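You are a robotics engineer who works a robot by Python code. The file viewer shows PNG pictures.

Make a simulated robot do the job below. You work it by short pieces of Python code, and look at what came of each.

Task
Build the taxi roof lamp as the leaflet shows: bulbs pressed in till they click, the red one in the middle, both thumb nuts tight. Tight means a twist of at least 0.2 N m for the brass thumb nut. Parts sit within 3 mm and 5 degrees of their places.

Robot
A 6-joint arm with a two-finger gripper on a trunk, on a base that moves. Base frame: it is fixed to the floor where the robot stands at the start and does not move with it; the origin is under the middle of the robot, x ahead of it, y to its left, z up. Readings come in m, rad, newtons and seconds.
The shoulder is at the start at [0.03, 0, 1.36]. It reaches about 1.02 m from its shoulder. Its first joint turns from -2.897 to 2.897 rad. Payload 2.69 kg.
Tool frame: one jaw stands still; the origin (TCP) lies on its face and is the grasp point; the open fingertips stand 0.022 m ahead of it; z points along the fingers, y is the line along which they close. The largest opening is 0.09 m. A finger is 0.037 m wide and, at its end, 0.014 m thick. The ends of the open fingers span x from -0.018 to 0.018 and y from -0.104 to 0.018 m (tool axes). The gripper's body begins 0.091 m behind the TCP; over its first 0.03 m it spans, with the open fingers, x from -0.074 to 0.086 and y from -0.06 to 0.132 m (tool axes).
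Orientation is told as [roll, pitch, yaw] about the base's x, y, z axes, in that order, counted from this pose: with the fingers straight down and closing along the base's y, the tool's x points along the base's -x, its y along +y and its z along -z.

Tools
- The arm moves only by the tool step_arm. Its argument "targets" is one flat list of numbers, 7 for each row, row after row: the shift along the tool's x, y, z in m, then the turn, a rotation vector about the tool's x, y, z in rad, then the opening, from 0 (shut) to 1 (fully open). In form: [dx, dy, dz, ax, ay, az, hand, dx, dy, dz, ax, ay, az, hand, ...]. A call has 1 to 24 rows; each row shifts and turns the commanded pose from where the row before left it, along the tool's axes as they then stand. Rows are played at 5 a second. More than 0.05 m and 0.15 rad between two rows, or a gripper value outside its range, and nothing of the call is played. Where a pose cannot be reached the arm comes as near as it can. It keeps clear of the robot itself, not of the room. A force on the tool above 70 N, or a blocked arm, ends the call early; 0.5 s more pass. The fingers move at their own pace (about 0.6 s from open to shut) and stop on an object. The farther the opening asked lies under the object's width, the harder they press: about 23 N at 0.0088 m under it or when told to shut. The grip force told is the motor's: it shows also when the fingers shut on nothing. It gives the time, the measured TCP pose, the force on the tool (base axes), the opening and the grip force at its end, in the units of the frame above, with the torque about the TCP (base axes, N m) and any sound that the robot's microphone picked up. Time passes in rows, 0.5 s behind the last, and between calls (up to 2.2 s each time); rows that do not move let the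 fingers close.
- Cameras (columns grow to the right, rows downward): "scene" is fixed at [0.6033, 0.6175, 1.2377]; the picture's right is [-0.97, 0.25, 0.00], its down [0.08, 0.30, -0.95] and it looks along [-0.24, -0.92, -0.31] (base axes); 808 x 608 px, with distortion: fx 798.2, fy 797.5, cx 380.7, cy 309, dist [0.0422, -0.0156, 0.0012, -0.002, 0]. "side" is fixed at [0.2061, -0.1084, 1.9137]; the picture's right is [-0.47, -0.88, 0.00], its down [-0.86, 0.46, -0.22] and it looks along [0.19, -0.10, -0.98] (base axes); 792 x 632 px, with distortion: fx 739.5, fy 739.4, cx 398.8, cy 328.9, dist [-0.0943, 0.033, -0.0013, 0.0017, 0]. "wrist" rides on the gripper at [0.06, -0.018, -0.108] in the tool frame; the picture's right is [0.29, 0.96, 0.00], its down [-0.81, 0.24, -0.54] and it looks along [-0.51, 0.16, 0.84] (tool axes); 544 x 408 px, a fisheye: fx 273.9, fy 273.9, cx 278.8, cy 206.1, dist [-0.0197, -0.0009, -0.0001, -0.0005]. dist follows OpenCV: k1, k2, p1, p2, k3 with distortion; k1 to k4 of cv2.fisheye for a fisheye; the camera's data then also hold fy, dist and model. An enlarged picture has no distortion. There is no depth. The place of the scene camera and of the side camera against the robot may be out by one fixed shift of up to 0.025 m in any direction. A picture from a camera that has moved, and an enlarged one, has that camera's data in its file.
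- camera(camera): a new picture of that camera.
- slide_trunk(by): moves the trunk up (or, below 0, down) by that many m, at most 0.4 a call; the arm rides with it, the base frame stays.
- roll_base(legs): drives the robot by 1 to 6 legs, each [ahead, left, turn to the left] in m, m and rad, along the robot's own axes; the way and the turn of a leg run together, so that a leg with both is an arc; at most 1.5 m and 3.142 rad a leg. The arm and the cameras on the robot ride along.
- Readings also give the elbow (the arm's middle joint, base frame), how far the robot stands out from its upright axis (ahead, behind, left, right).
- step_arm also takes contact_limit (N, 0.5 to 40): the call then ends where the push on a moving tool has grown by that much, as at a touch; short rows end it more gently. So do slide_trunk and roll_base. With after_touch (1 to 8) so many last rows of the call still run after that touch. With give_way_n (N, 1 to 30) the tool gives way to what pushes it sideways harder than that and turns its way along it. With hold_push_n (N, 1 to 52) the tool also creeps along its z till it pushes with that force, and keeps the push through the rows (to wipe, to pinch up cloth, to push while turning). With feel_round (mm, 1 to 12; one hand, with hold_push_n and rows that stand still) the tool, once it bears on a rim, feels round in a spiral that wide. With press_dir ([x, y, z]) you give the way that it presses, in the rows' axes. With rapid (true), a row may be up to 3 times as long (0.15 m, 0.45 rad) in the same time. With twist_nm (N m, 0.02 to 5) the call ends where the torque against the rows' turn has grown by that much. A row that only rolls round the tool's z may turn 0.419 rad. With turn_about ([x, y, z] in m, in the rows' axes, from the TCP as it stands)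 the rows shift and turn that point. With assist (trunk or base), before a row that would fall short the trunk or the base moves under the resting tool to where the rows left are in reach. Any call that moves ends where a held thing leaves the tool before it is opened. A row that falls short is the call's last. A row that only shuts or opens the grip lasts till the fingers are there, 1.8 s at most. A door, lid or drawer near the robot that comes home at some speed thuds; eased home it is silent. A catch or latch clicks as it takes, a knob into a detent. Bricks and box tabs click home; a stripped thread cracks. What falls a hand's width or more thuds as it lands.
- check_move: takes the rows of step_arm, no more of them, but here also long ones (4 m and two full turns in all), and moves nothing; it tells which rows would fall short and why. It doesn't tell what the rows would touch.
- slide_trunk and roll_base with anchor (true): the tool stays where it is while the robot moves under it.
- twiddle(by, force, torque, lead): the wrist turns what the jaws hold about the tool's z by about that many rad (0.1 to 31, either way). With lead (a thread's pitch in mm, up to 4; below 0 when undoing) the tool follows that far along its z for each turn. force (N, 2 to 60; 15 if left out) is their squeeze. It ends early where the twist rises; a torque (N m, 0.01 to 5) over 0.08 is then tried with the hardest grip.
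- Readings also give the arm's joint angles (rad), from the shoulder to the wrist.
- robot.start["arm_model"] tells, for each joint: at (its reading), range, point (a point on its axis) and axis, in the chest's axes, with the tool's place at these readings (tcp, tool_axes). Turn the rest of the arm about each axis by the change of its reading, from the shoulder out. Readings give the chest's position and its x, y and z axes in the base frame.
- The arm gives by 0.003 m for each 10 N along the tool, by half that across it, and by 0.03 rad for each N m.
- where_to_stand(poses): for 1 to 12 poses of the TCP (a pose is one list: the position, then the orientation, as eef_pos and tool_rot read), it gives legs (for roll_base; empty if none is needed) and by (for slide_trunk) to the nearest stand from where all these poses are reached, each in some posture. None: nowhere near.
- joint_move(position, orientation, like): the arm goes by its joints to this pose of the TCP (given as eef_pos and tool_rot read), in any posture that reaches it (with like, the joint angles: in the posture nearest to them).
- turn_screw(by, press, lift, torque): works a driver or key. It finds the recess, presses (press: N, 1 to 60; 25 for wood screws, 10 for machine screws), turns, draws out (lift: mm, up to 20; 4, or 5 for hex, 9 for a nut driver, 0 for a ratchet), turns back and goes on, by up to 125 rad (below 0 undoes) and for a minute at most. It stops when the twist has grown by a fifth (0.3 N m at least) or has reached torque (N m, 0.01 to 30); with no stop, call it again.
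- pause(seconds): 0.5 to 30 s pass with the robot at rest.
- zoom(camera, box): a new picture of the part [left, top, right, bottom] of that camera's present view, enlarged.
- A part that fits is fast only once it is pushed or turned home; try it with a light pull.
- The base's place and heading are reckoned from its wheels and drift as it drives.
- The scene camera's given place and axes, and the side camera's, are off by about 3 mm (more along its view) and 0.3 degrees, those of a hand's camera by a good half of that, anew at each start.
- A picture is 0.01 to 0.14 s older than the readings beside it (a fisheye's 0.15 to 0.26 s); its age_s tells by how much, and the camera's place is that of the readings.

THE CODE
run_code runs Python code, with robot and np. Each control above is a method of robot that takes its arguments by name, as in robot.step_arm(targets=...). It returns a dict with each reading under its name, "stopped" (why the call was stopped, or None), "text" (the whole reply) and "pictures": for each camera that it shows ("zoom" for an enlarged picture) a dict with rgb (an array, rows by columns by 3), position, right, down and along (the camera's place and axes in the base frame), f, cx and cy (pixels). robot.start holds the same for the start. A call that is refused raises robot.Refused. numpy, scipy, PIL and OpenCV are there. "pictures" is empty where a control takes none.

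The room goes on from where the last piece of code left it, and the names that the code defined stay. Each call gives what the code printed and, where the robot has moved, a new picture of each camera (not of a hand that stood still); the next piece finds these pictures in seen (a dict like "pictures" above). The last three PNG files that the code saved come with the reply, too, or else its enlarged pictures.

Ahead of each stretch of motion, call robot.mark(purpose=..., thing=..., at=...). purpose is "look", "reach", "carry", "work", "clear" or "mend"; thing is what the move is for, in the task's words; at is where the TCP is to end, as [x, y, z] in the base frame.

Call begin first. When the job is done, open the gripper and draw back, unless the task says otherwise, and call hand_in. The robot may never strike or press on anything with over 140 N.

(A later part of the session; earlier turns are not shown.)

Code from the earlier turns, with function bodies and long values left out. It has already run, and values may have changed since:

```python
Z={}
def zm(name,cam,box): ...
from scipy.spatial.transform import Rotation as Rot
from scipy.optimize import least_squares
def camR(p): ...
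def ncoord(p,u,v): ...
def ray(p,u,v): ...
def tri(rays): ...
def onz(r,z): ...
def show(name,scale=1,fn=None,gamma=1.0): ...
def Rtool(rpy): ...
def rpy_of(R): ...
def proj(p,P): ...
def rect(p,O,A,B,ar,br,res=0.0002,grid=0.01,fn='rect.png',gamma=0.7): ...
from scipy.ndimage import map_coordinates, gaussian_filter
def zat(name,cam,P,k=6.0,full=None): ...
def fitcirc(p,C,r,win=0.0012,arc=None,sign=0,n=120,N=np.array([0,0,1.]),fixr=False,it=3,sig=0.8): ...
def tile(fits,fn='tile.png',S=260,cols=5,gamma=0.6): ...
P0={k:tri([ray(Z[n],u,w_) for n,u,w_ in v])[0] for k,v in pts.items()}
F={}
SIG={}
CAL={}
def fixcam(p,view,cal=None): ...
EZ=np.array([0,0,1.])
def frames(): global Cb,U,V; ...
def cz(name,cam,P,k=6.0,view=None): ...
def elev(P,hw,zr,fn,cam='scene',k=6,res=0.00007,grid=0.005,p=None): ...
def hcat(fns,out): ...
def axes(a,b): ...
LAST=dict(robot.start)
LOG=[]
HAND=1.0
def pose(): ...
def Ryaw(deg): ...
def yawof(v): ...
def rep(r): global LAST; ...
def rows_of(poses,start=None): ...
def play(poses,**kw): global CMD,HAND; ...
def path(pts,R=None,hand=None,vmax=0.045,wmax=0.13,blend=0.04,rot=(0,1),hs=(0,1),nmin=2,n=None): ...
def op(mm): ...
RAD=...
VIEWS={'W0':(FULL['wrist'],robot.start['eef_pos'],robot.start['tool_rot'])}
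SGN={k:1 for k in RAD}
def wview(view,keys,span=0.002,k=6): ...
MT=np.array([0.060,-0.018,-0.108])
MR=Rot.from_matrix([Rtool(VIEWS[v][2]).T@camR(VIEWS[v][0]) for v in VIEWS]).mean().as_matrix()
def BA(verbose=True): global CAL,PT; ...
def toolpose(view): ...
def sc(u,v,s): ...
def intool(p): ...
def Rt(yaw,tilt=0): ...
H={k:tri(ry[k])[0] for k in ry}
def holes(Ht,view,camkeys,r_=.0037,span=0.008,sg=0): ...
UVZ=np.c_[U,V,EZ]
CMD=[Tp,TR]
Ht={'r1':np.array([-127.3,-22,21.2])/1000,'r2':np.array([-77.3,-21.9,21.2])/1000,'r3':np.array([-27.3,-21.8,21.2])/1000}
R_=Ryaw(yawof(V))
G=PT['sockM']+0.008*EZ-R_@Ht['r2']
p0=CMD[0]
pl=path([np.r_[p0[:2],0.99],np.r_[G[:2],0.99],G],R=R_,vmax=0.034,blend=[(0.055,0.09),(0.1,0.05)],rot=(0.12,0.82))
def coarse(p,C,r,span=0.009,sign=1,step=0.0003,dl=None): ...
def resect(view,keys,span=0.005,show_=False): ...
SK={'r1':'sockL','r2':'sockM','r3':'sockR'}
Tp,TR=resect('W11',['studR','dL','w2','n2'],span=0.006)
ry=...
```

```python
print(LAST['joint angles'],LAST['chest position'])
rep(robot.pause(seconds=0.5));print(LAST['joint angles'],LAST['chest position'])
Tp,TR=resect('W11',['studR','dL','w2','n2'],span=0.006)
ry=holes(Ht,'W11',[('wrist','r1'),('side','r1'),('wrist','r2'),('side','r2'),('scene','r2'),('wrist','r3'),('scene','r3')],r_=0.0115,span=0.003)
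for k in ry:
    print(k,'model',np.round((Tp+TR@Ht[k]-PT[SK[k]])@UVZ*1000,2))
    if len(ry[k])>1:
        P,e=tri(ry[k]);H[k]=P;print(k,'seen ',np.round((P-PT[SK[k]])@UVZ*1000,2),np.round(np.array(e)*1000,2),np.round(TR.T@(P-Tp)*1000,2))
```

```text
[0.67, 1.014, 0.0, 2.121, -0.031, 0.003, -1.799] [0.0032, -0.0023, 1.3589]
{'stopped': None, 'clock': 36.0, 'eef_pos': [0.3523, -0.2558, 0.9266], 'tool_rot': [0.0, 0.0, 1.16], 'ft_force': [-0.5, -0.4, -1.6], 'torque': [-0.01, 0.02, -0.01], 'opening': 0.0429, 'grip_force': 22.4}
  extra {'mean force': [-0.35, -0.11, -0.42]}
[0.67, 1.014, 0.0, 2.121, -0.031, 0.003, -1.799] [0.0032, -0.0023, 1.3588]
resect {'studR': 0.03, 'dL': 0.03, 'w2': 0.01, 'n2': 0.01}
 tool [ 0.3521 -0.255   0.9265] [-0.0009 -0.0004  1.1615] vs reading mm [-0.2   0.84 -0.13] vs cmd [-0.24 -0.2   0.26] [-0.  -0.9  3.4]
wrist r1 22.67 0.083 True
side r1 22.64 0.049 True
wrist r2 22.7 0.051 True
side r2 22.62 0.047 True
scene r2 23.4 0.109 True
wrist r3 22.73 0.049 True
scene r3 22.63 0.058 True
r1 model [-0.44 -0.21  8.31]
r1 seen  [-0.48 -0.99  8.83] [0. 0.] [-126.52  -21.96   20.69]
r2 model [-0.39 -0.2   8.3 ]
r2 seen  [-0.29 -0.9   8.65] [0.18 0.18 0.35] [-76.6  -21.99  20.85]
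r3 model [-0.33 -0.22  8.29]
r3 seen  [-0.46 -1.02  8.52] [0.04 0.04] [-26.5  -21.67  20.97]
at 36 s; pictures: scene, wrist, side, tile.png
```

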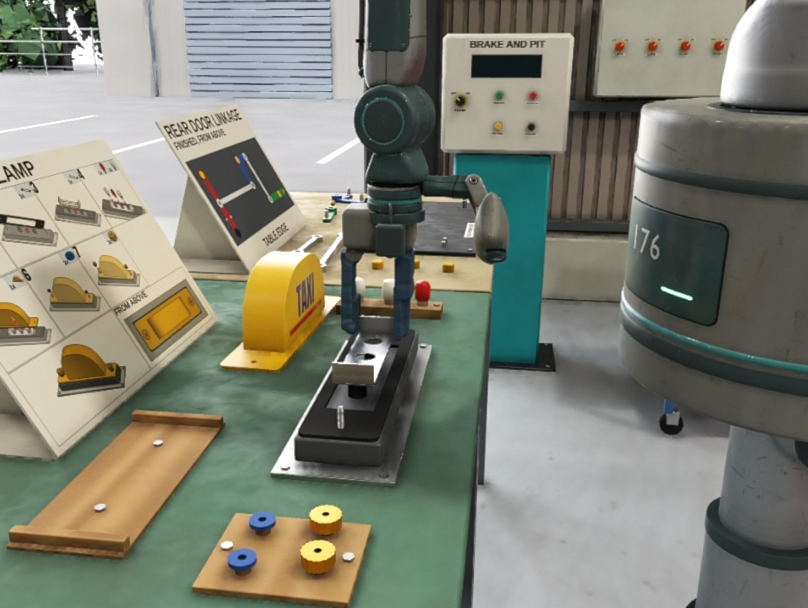

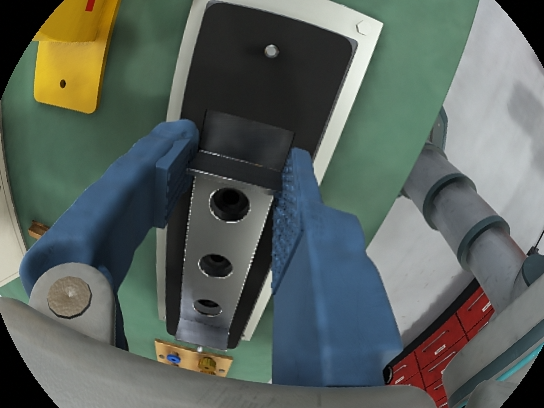

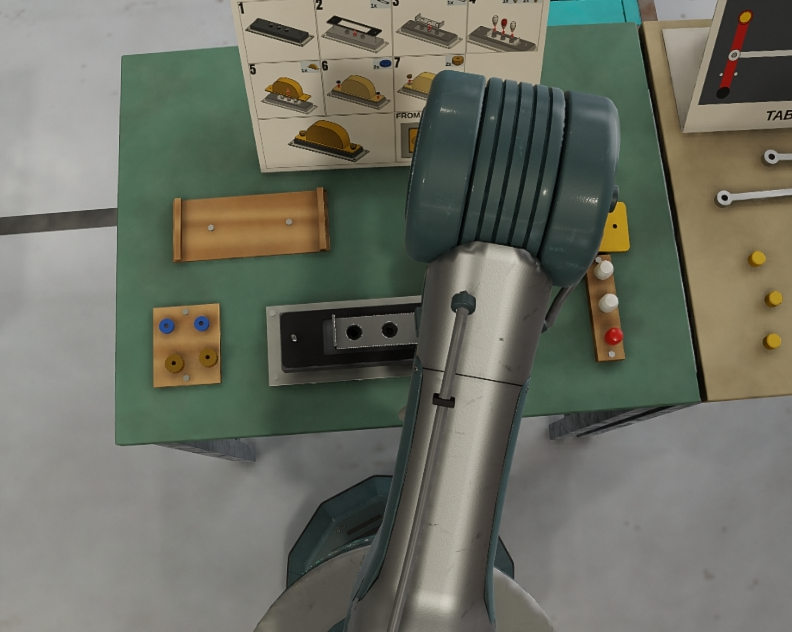

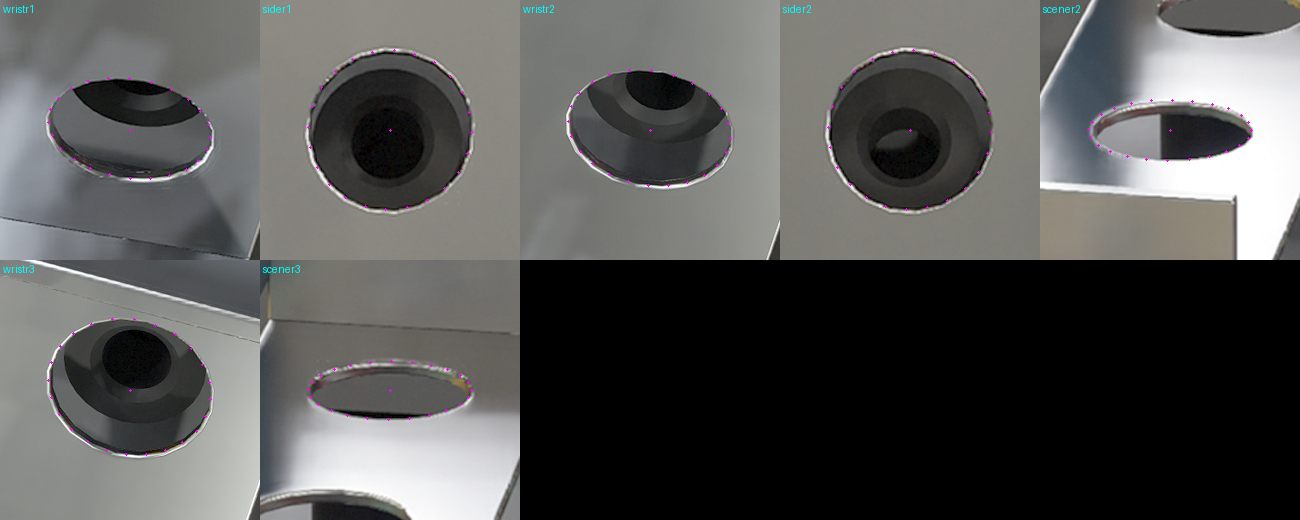

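```python
CMD=[Tp,TR]
G=Tp+0.00045*U+0.0009*V-0.0086*EZ
robot.mark(purpose='carry',thing='reflector',at=(G-0.0105*EZ).tolist())
pl=[(G+[0,0,z/1000],TR,HAND) for z in (7.3,5.5,3.8,2,0,-3,-6,-8.5,-10,-10.6)]
r=play(pl,contact_limit=3.5)
Tp,TR=resect('W12',['studR','dL','sockR','sockM','sockL'],span=0.004)
Ht={k:np.array([x,-21.9,20.9])/1000 for k,x in(('r1',-126.6),('r2',-76.6),('r3',-26.6))}
for k in Ht: print(k,'model',np.round((Tp+TR@Ht[k]-PT[SK[k]])@UVZ*1000,2))
zm('t','scene',[300,300,440,420]);show('t',1.2,gamma=0.7)
```

```text
{'stopped': "stopped in row 10: the force on the tool changed by as much as was asked; the commanded pose now lies on the row's line, as far along as the tool got", 'clock': 39.2, 'eef_pos': [0.353, -0.2548, 0.9078], 'tool_rot': [0.0, 0.0, 1.16], 'ft_force': [0.7, -1.9, 1.5], 'torque': [-0.06, 0.07, 0.03], 'opening': 0.0429, 'grip_force': 22.5}
  extra {"joints allow a turn about the tool's z of": [6.283, -4.014], 'stopped in row 10': "the force on the tool changed by as much as was asked; the commanded pose now lies on the row's line, as far along as the tool got"}
clock: 39.2
eef_pos: [0.353, -0.2548, 0.9078]
tool_rot: [0.0, 0.0, 1.16]
ft_force: [0.7, -1.9, 1.5]
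torque: [-0.06, 0.07, 0.03]
opening: 0.0429
grip_force: 22.5
joint angles: [0.667, 1.063, 0.0, 2.093, -0.038, -0.016, -1.791]
elbow: [0.3227, -0.2304, 1.5235]
joints allow a turn about the tool's z of: [6.283, -4.014]
trunk travel left (down, up): [-0.428, 0.112]
robot x, y, heading: [0.002, 0.0012, 0.004]
stands out: [0.427, 0.27, 0.27, 0.342]
chest position: [0.0032, -0.0024, 1.3588]
chest axes: [[1.0, 0.0, -0.0026], [0.0, 1.0, 0.0019], [0.0026, -0.0019, 1.0]]
stopped in row 10: the force on the tool changed by as much as was asked; the commanded pose now lies on the row's line, as far along as the tool got
  err mm [0. 0. 0.] mrad [0. 0. 0.]
resect {'studR': 0.04, 'dL': 0.02, 'sockR': 0.12, 'sockM': 0.06, 'sockL': 0.05}
 tool [ 0.3532 -0.2546  0.9076] [-0.0019 -0.003   1.1612] vs reading mm [ 0.21  0.16 -0.19] vs cmd [ 0.21  0.16 -0.19] [ 2.1 -2.9  1.2]
r1 model [ 0.4  -0.13 -9.88]
r2 model [  0.54  -0.11 -10.03]
r3 model [  0.69  -0.14 -10.18]
at 39 s; pictures: scene, wrist, side, v_t.png
```

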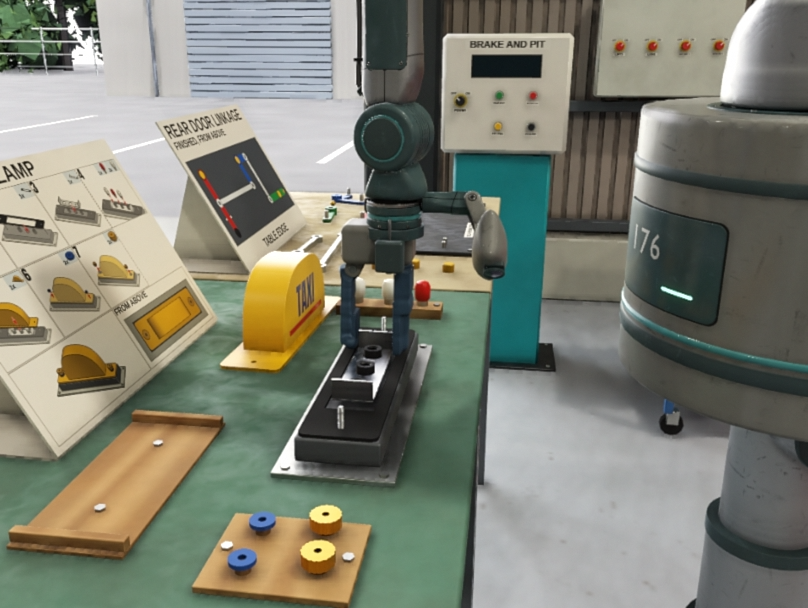

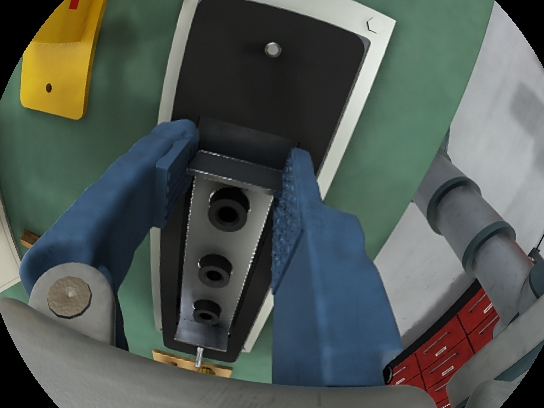

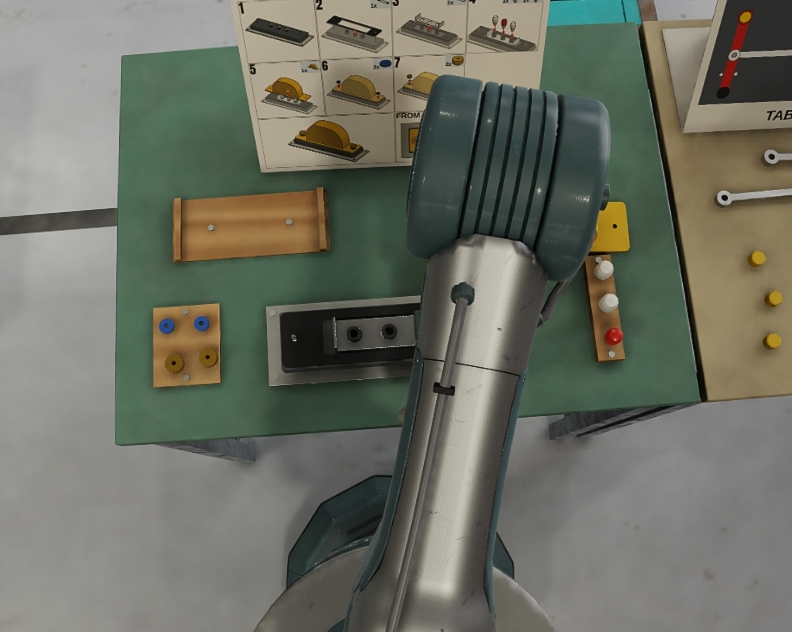

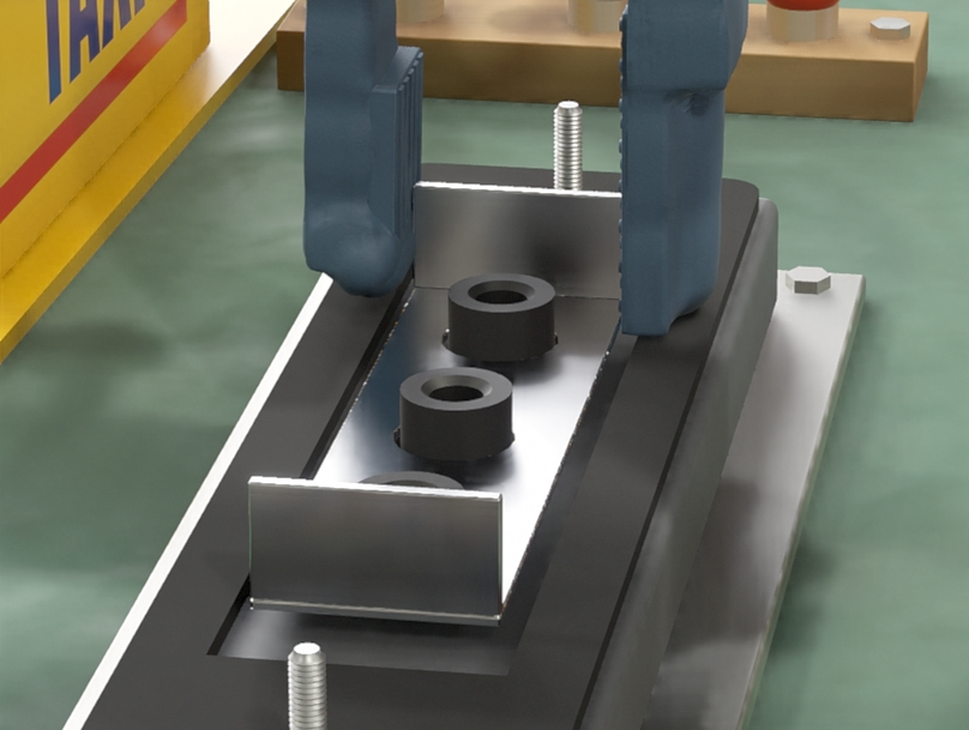

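```python
fl=[]
for k in('b1','b2','b3'):
    C0=P0[k]+(PT['bb1']+PT['bb2'])/2-np.array([0.2921,-0.49385,0.869]);rr=[]
    for cam in('side','scene'):
        p=cz(f'{cam}_{k}',cam,C0);f=fitcirc(p,C0,0.009,win=0.0008,arc=(-90,90) if cam=='scene' else None);fl.append((cam+k,f));rr.append(ray(p,*f['uv']));print(k,cam,round(f['r']*2000,2),round(f['res'],3))
    P,e=tri(rr);PT[k]=P;print(k,P,e[0]*1000,np.round((P-(PT['bb1']+PT['bb2'])/2)@UVZ*1000,2))
tile(fl,cols=6,S=220)
```

```text
b1 side 18.17 0.056
b1 scene 17.29 0.074
b1 [ 0.339  -0.514   0.9009] 0.2285294481636942 [49.89 -0.17 32.85]
b2 side 17.92 0.008
b2 scene 17.87 0.033
b2 [ 0.2935 -0.4939  0.901 ] 0.05564404774472959 [ 0.06  0.02 32.97]
b3 side 17.93 0.015
b3 scene 18.16 0.074
b3 [ 0.2476 -0.4738  0.901 ] 0.047858726158073316 [-50.01  -0.04  32.95]
at 39 s; pictures: tile.png
```

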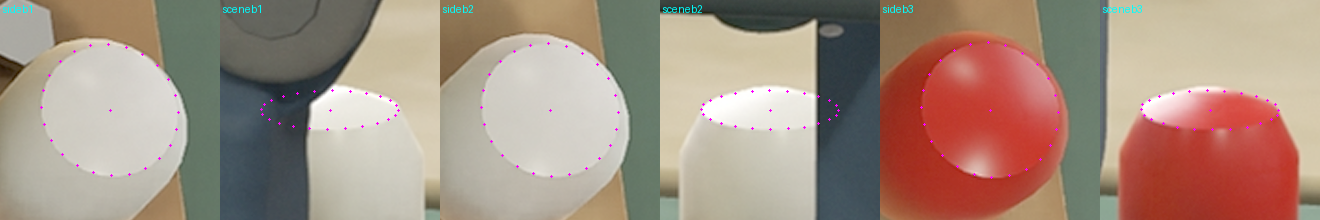

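```python
Hc=(PT['bb1']+PT['bb2'])/2+0.033*EZ
for k,t in(('b1',.05),('b2',0),('b3',-.05)): PT[k]=Hc+t*U;RAD[k]=0.009;SGN[k]=0
CMD=[Tp,TR]
robot.mark(purpose='clear',thing='reflector',at=(Tp+0.04*EZ).tolist())
q=Tp-0.0005*U+0.0003*EZ
rel=[(q,TR,op(42)),(q,TR,op(47)),(q-0.002*U+0.0005*EZ,TR,op(52))]
r=play(rel)
R_=Ryaw(yawof(U))
G=PT['b1']+0.0145*V-0.0035*EZ
robot.mark(purpose='reach',thing='white bulb',at=G.tolist())
p0=CMD[0]
pl=path([np.r_[p0[:2],0.99]-0.001*U,np.r_[G[:2],0.99],G],R=R_,hand=op(34),vmax=0.036,blend=[(0.05,0.12),(0.12,0.055)],rot=(0.12,0.8),hs=(0.25,0.6))
print(len(pl),robot.check_move(targets=rows_of(pl))['text'])
r=play(pl+[pl[-1]])
Tp,TR=resect('W13',['b1','b2','dR','dL','bb1'],span=0.004,show_=True)
print('bulb in tool',np.round(TR.T@(PT['b1']-Tp)*1000,2))
zm('t','scene',[300,300,440,420]);show('t',1.2,gamma=0.7)
```

```text
{'stopped': None, 'clock': 40.5, 'eef_pos': [0.3509, -0.2535, 0.9081], 'tool_rot': [0.003, 0.0, 1.161], 'ft_force': [0.1, -0.5, -0.2], 'torque': [0.02, 0.04, -0.02], 'opening': 0.0517, 'grip_force': 0.1}
  extra {"joints allow a turn about the tool's z of": [6.283, -2.793]}
  err mm [-0.02  0.14 -0.31] mrad [-0.9  5.7 -0.2]
24 every row is in reach
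{'stopped': None, 'clock': 45.8, 'eef_pos': [0.3447, -0.5001, 0.897], 'tool_rot': [-0.006, 0.006, -0.414], 'ft_force': [0.8, 0.2, -0.8], 'torque': [0.02, -0.01, 0.03], 'opening': 0.0337, 'grip_force': 0.0}
  extra {"joints allow a turn about the tool's z of": [3.491, -2.443]}
{'stopped': None, 'clock': 46.0, 'eef_pos': [0.3447, -0.5002, 0.8971], 'tool_rot': [-0.006, 0.006, -0.414], 'ft_force': [-0.4, 0.2, -0.1], 'torque': [0.02, -0.01, 0.03], 'opening': 0.0337, 'grip_force': 0.0}
  extra {'mean force': [0.18, -0.85, -0.05], "joints allow a turn about the tool's z of": [3.491, -2.443]}
  err mm [-0.3   0.44 -0.45] mrad [-3.1  7.9 -1.2]
drop dL 6.77 0.05 0.3
drop bb1 8.17 0.08 0.59
resect {'b1': 0.03, 'b2': 0.04, 'dR': 0.01}
 tool [ 0.3435 -0.4986  0.8975] [-0.0056  0.0053 -0.4164] vs reading mm [-1.24  1.58  0.37] vs cmd [-1.54  2.02 -0.08] [-3.   7.1 -3.6]
bulb in tool [ -2.26 -15.74  -3.5 ]
at 46 s; pictures: scene, wrist, side, tile0.png, v_t.png
```

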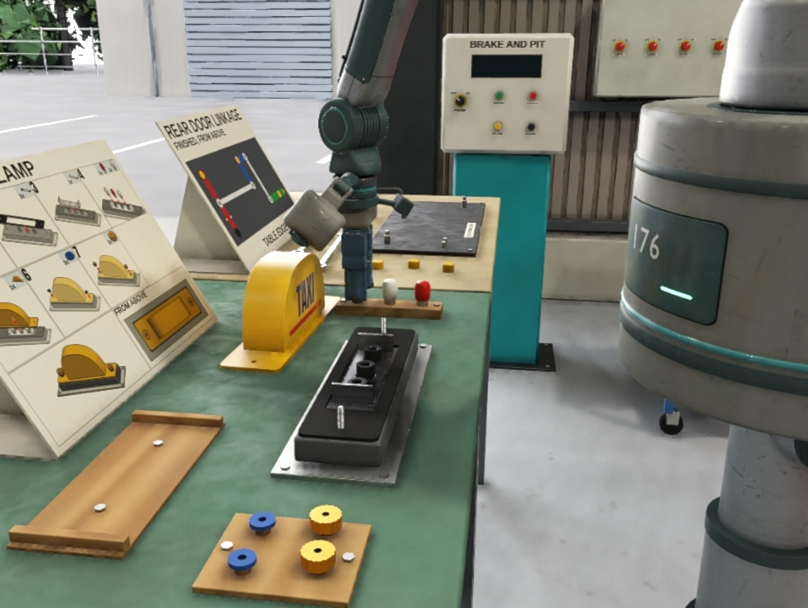

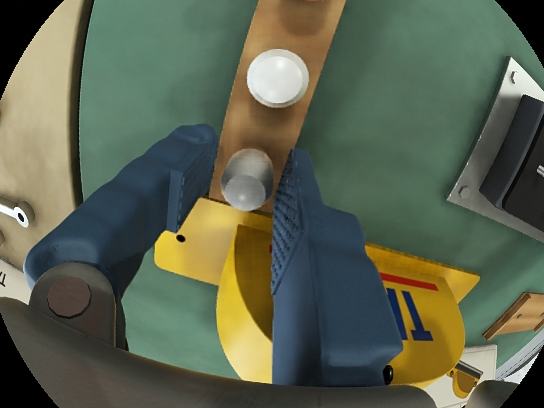

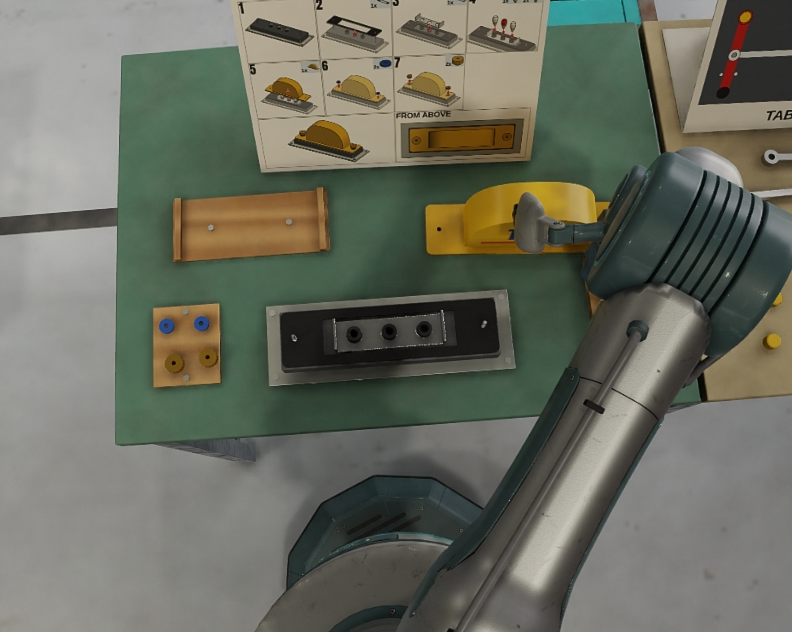

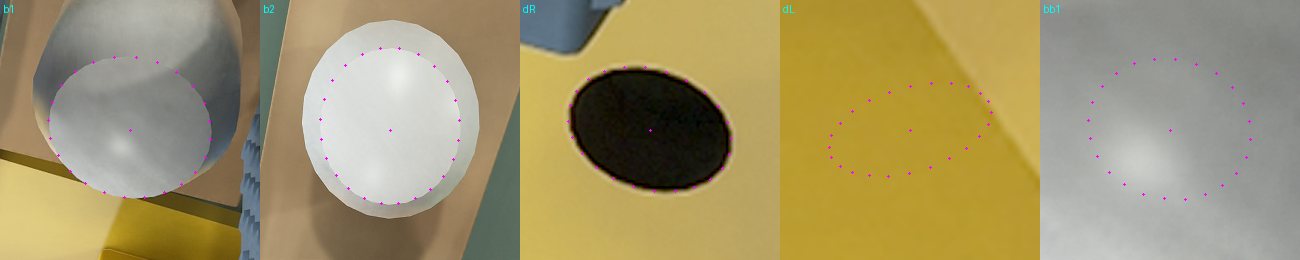

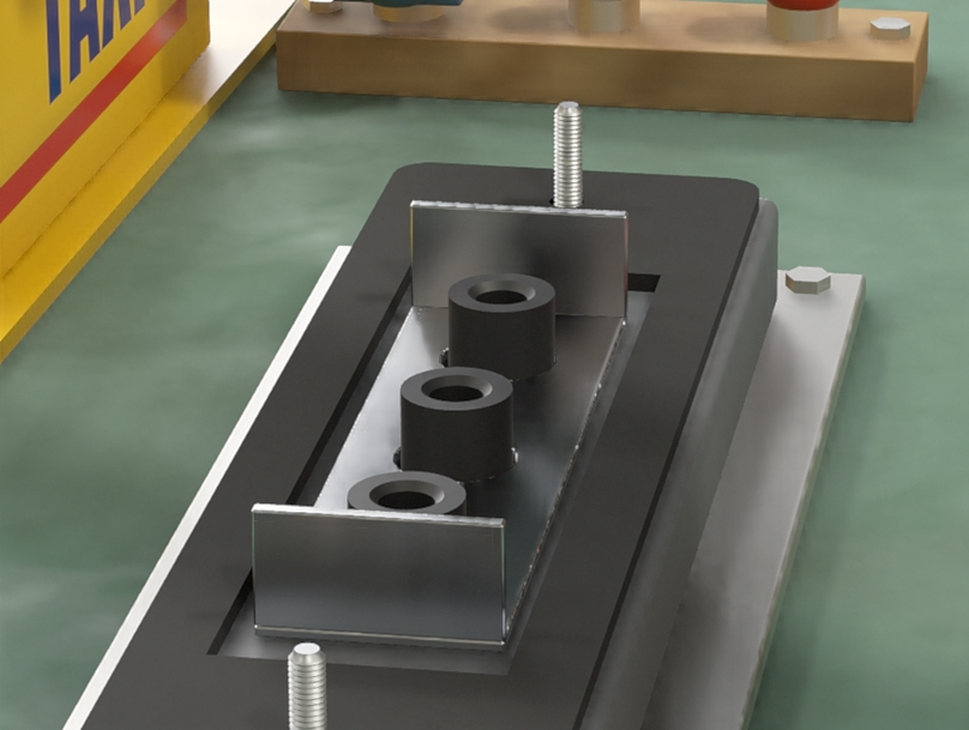

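```python
def sync(a=0.35):
    global CMD
    CMD=[Tp.copy(),Rot.from_rotvec(a*Rot.from_matrix(TR@CMD[1].T).as_rotvec()).as_matrix()@CMD[1]]
def play(poses,**kw):
    global CMD,HAND
    for i in range(0,len(poses),24):
        ch=poses[i:i+24]; r=robot.step_arm(targets=rows_of(ch),**kw); rep(r)
        CMD=[ch[-1][0].copy(),ch[-1][1].copy()];HAND=ch[-1][2]
        if r['stopped']: CMD[0]=pose()[0]; break
    p,R=pose(); print('  err mm',np.round((p-CMD[0])*1000,2),'mrad',np.round(Rot.from_matrix(R@CMD[1].T).as_rotvec()*1000,1),'j',r['joint angles'])
    return r
def rep(r):
    global LAST
    LAST=r; LOG.append({k:v for k,v in r.items() if k!='pictures'})
    print({k:r.get(k) for k in('stopped','clock','eef_pos','tool_rot','ft_force','torque','opening','grip_force')})
    ex={k:v for k,v in r.items() if k not in robot.start and k!='pictures' and not k.startswith('joints allow') and not k.startswith('stopped in')}
    if ex: print('  extra',ex)
    return r
for k in [k for k in F if k[0]=='W13']: F.pop(k)
sync()
G=PT['b1']+0.012*V-0.0045*EZ
robot.mark(purpose='reach',thing='white bulb',at=G.tolist())
r=play([((Tp+G)/2,R_,op(31)),(G,R_,op(27.5)),(G,R_,op(24)),(G,R_,op(20.5)),(G,R_,op(17)),(G,R_,op(13.5))])
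w=cz('t','wrist',PT['b1']);f=fitcirc(intool(Z['t']),coarse(intool(Z['t']),np.array([0,-.012,-.0045]),.009,.003,0),.009,win=.0006);print(f['C'],f['r'],f['res']);tile([('b',f)])
```

```text
{'stopped': None, 'clock': 48.2, 'eef_pos': [0.3436, -0.5054, 0.8957], 'tool_rot': [-0.001, 0.005, -0.416], 'ft_force': [-0.4, -0.5, -0.1], 'torque': [0.03, 0.0, -0.01], 'opening': 0.0225, 'grip_force': 22.5}
  extra {'mean force': [-0.03, 0.31, -0.12]}
  err mm [-0.4  -2.47 -0.85] mrad [ 1.1  5.  -3.2] j [1.012, 1.229, 0.0, 1.471, -0.005, 0.442, -0.59]
[-0.0004 -0.011  -0.0045] 0.009064318298442219 0.017541770918618263
at 48 s; pictures: scene, wrist, side, tile.png
```

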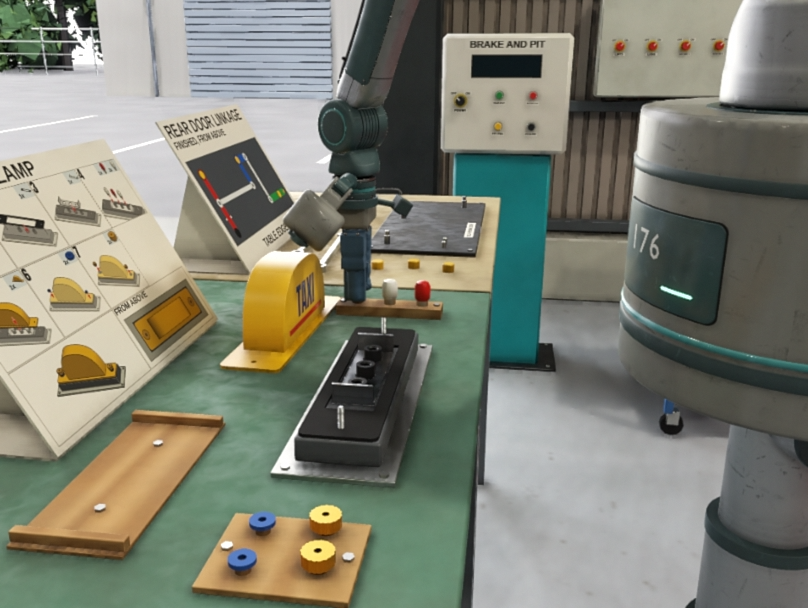

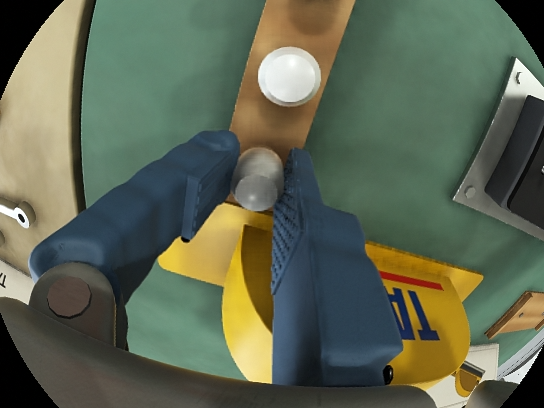

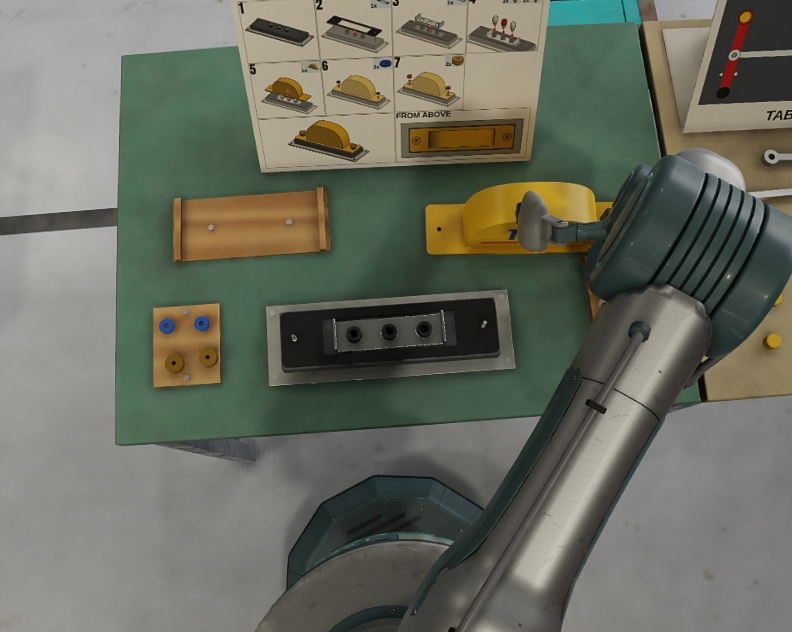

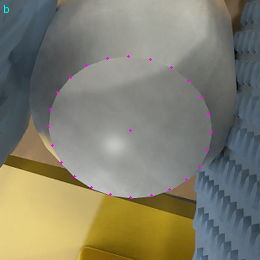

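```python
Bt=np.array([-0.0003,-0.011,-0.0047])
def carry_bulb(sock,name,hover=0.021):
    global Tp,TR
    p0=CMD[0].copy();R_=Ryaw(yawof(V))
    G=PT[sock]+(0.036+hover)*EZ-R_@Bt
    robot.mark(purpose='carry',thing=name,at=(G-hover*EZ).tolist())
    R1=CMD[1];up=[(p0+z*EZ,R1,HAND) for z in(0.002,0.007,0.015)]
    CMD[0]=up[-1][0]
    pl=path([np.r_[p0[:2],1.0],np.r_[G[:2],1.0],G],R=R_,vmax=0.036,wmax=0.145,blend=[(0.045,0.1),(0.1,0.04)],rot=(0.1,0.88))
    CMD[0]=p0
    pl=up+[q for q in pl if np.linalg.norm(q[0]-up[-1][0])>0.009]
    print(len(pl))
    return play(pl+[pl[-1]]*2)
CMD[0]=PT['b1']-CMD[1]@Bt
r=carry_bulb('sockR','white bulb')
Tp,TR=resect('W14',['studR','dL','sockM','sockL','w2','n2'],span=0.005,show_=True)
P=Tp+TR@Bt;print('ring model',np.round((P-PT['sockR'])@UVZ*1000,2))
_=elev(PT['sockR'],0.03,(0.885,0.965),'e1.png',res=0.0001)
```

```text
21
{'stopped': None, 'clock': 52.9, 'eef_pos': [0.3758, -0.2359, 0.9499], 'tool_rot': [0.004, -0.002, 1.15], 'ft_force': [0.6, -0.9, 0.7], 'torque': [0.01, 0.05, -0.02], 'opening': 0.0225, 'grip_force': 22.7}
  extra {'mean force': [0.24, 0.16, -0.08]}
  err mm [ 2.62 -1.52  0.59] mrad [ 3.4  2.8 -8. ] j [0.6, 0.955, 0.0, 2.126, 0.01, 0.061, -1.761]
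resect {'studR': 0.06, 'dL': 0.03, 'sockM': 0.05, 'sockL': 0.02, 'w2': 0.01, 'n2': 0.02}
 tool [ 0.3755 -0.2359  0.9503] [ 0.0032 -0.0023  1.1526] vs reading mm [-0.34 -0.02  0.42] vs cmd [ 2.28 -1.54  1.01] [ 3.4  2.  -5.5]
ring model [ 2.72 -0.56 57.97]
at 53 s; pictures: scene, wrist, side, tile0.png, e1.png
```

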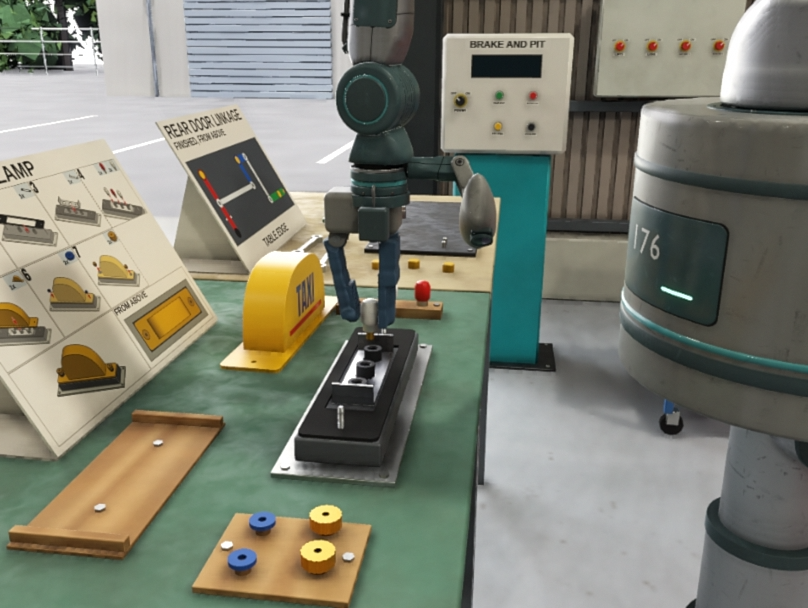

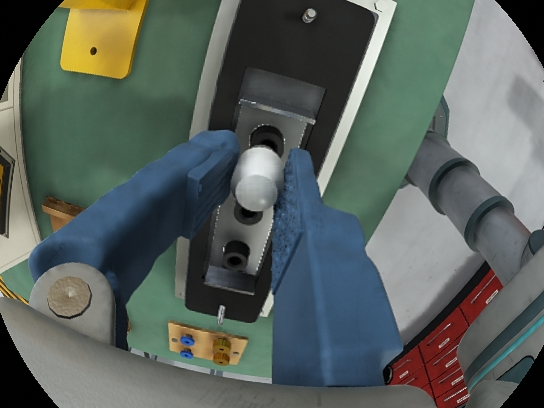

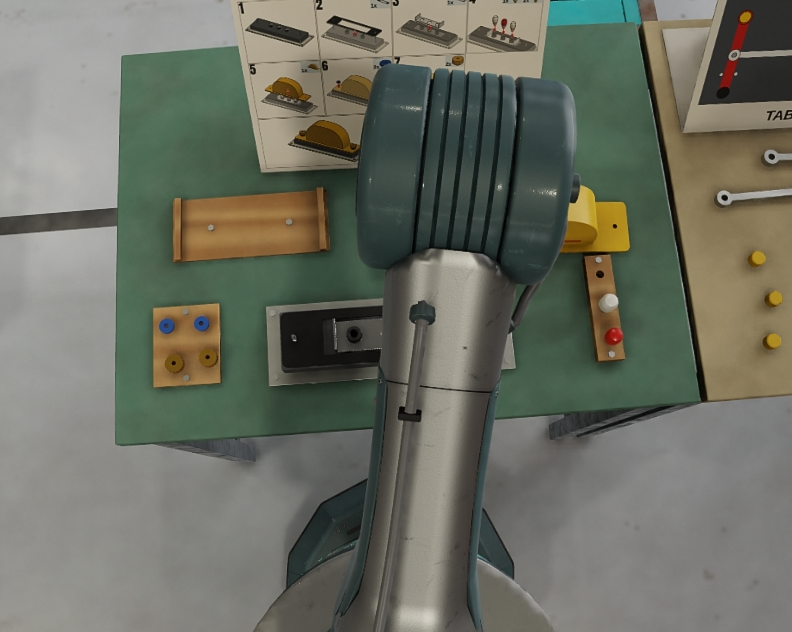

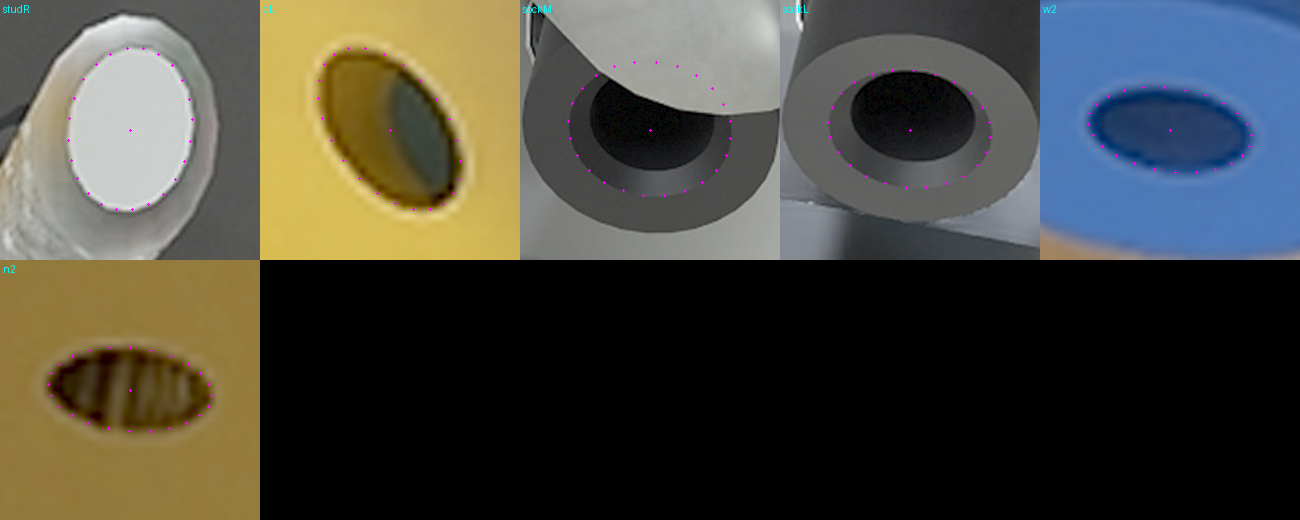

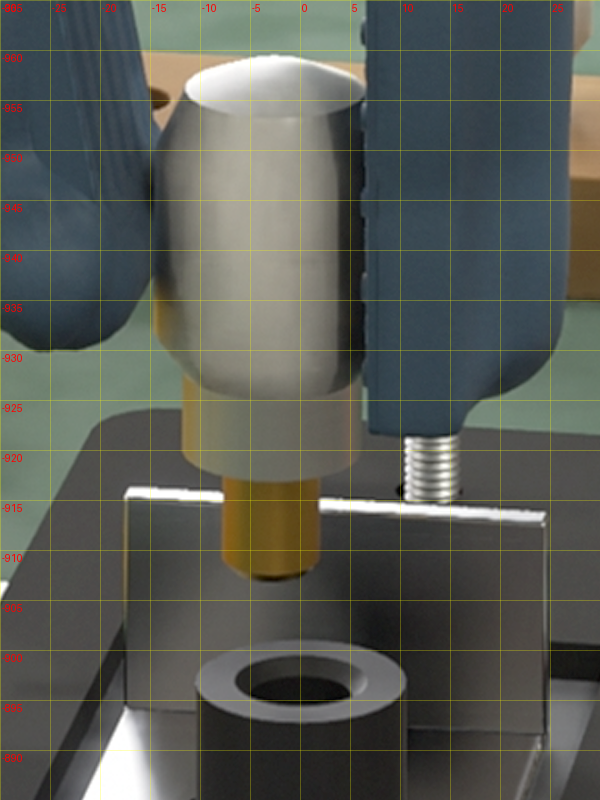

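```python
def ringpos(view,sock):
    P=Tp+TR@Bt;rr=[];fl=[]
    for cam in('wrist','scene'):
        p=cz('t',cam,P,view=view if cam=='wrist' else None)
        f=fitcirc(p,coarse(p,P,.009,.004,0),.009,win=.0007,arc=(-100,100) if cam=='scene' else None);rr.append(ray(p,*f['uv']));fl.append((cam,f))
    P,e=tri(rr);tile(fl);print('ring',np.round((P-PT[sock])@UVZ*1000,2),round(e[0]*1000,2),'in tool',np.round(TR.T@(P-Tp)*1000,2));return P
P=ringpos('W14','sockR')
assert np.linalg.norm(TR.T@(P-Tp)-Bt)<0.002
def press_bulb(P,sock,name,du=0,over=3.5,lim=24):
    sync(0.3)
    Rn=Rot.from_rotvec(np.cross(TR[:,2],-EZ)).as_matrix()
    G=PT[sock]+0.036*EZ+du*U-Rn@(P-Tp); R1=Rn@CMD[1]
    h=(Tp-G)[2]*1000
    robot.mark(purpose='work',thing=name,at=G.tolist())
    zs=[h-2.5,16,13.5,11.5,9,6,3.5,1.5,0]+list(np.arange(-1.2,-over-0.5,-1.2))
    return play([(G+z/1000*EZ,R1,HAND) for z in zs],contact_limit=lim)
r=press_bulb(P,'sockR','white bulb',du=-0.0003);print(r['text'])
_=elev(PT['sockR'],0.03,(0.885,0.945),'e1.png',res=0.0001)
```

```text
ring [ 2.68 -1.09 58.68] 0.07 in tool [  0.22 -10.96  -5.41]
{'stopped': None, 'clock': 55.5, 'eef_pos': [0.3744, -0.2324, 0.9277], 'tool_rot': [0.004, -0.001, 1.15], 'ft_force': [-0.3, -0.4, 11.7], 'torque': [0.02, 0.02, -0.02], 'opening': 0.0225, 'grip_force': 22.0}
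  extra {'heard': 'snap'}
  err mm [1.22 1.35 3.69] mrad [ 4.9  4.6 -6.4] j [0.597, 1.014, 0.0, 2.105, 0.014, 0.023, -1.763]
clock: 55.5
eef_pos: [0.3744, -0.2324, 0.9277]
tool_rot: [0.004, -0.001, 1.15]
ft_force: [-0.3, -0.4, 11.7]
torque: [0.02, 0.02, -0.02]
opening: 0.0225
grip_force: 22.0
joint angles: [0.597, 1.014, 0.0, 2.105, 0.014, 0.023, -1.763]
elbow: [0.3314, -0.2025, 1.543]
joints allow a turn about the tool's z of: [5.76, -3.316]
trunk travel left (down, up): [-0.428, 0.112]
robot x, y, heading: [0.002, 0.0012, 0.004]
stands out: [0.441, 0.27, 0.27, 0.321]
chest position: [0.003, -0.0014, 1.3594]
chest axes: [[1.0, 0.0, -0.0022], [0.0, 1.0, 0.0014], [0.0022, -0.0014, 1.0]]
heard: snap
at 56 s; pictures: scene, wrist, side, tile.png, e1.png
```

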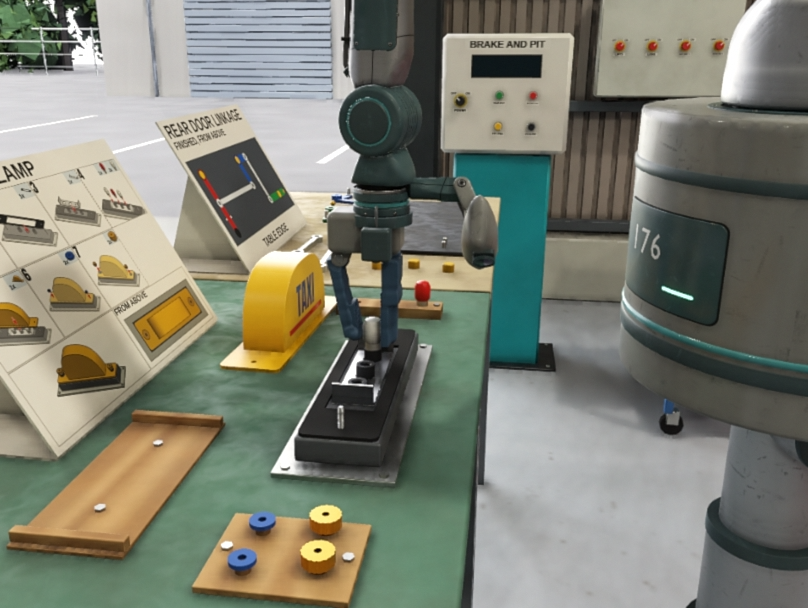

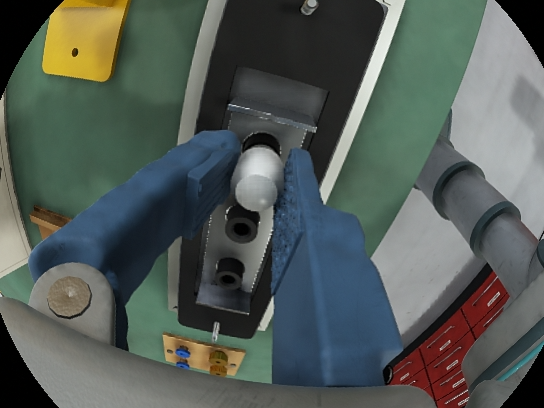

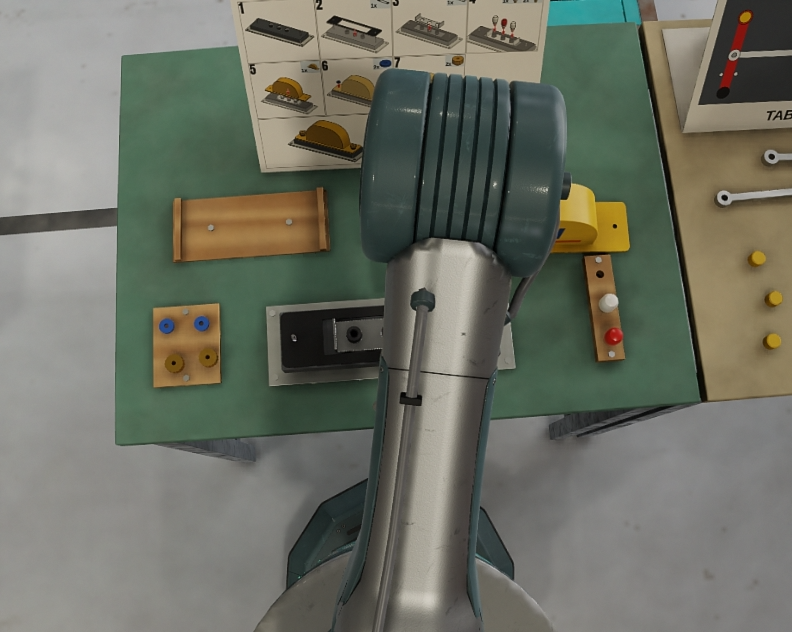

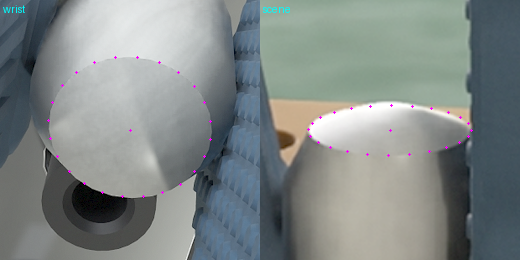

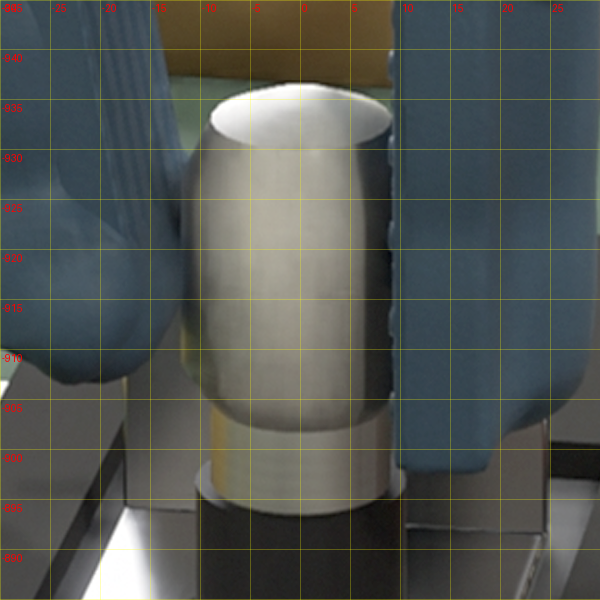

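```python
def pull_release(name,over=3.6):
    p=CMD[0]+over/1000*EZ;R1=CMD[1]
    robot.mark(purpose='work',thing=name,at=(p+0.0011*EZ).tolist())
    r=play([(p,R1,HAND),(p+0.0011*EZ,R1,HAND)])
    if r['ft_force'][2]>-1.2: print('PULL NOT FELT');return False
    robot.mark(purpose='clear',thing=name,at=(p+0.04*EZ).tolist())
    play([(p+0.0003*EZ,R1,op(22)),(p+0.0003*EZ,R1,op(28)),(p+0.001*EZ+0.002*R1[:,1],R1,op(34))]);return True
def to_bulb(k,name,view,keys):
    global Tp,TR
    R_=Ryaw(yawof(U));G=PT[k]+0.0145*V-0.004*EZ;p0=CMD[0]
    robot.mark(purpose='reach',thing=name,at=G.tolist())
    pl=path([np.r_[p0[:2],1.0]+0.001*CMD[1][:,1],np.r_[G[:2],0.99],G],R=R_,hand=op(34),vmax=0.038,wmax=0.148,blend=[(0.045,0.12),(0.12,0.055)],rot=(0.1,0.86))
    print(len(pl));play(pl+[pl[-1]]*min(2,24-len(pl)))
    Tp,TR=resect(view,keys,span=0.004,show_=True)
    for q in [q for q in F if q[0]==view and q[1] in('b1','b2','b3')]: F.pop(q)
    print('bulb in tool',np.round(TR.T@(PT[k]-Tp)*1000,2))
CMD[1]=Rot.from_euler('z',-0.004).as_matrix()@CMD[1]
if pull_release('white bulb'):
    to_bulb('b3','red bulb','W15',['b3','b2','dR','bb1','bb2'])
```

```text
{'stopped': None, 'clock': 56.1, 'eef_pos': [0.3745, -0.2324, 0.9277], 'tool_rot': [0.004, -0.002, 1.148], 'ft_force': [-2.7, -5.3, -2.3], 'torque': [-0.16, 0.08, 0.0], 'opening': 0.0225, 'grip_force': 22.3}
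  err mm [ 1.32  1.35 -1.01] mrad [ 5.9  4.2 -4.4] j [0.595, 1.012, 0.0, 2.107, -0.009, 0.024, -1.738]
{'stopped': None, 'clock': 58.2, 'eef_pos': [0.3725, -0.2332, 0.9278], 'tool_rot': [0.001, 0.001, 1.159], 'ft_force': [0.5, -0.6, 0.6], 'torque': [0.05, 0.02, 0.02], 'opening': 0.034, 'grip_force': 0.0}
  err mm [ 1.15 -0.27 -0.8 ] mrad [1.9 2.7 6.6] j [0.599, 1.011, 0.0, 2.117, 0.035, 0.01, -1.792]
19
{'stopped': None, 'clock': 62.5, 'eef_pos': [0.2549, -0.4615, 0.896], 'tool_rot': [0.006, 0.001, -0.406], 'ft_force': [-0.4, -0.6, 0.0], 'torque': [-0.02, 0.02, 0.01], 'opening': 0.034, 'grip_force': 0.0}
  extra {'mean force': [0.24, -0.06, -0.18]}
  err mm [ 1.5  -0.97 -1.05] mrad [ 5.9 -1.5  6.7] j [1.119, 1.145, 0.0, 1.766, 0.014, 0.234, -0.728]
resect {'b3': 0.02, 'b2': 0.01, 'dR': 0.01, 'bb1': 0.06, 'bb2': 0.09}
 tool [ 0.254  -0.4602  0.8954] [ 0.005   0.002  -0.4058] vs reading mm [-0.95  1.32 -0.61] vs cmd [ 0.55  0.35 -1.66] [ 5.3 -0.1  6.9]
bulb in tool [  0.48 -15.01  -5.73]
at 63 s; pictures: scene, wrist, side, tile0.png
```

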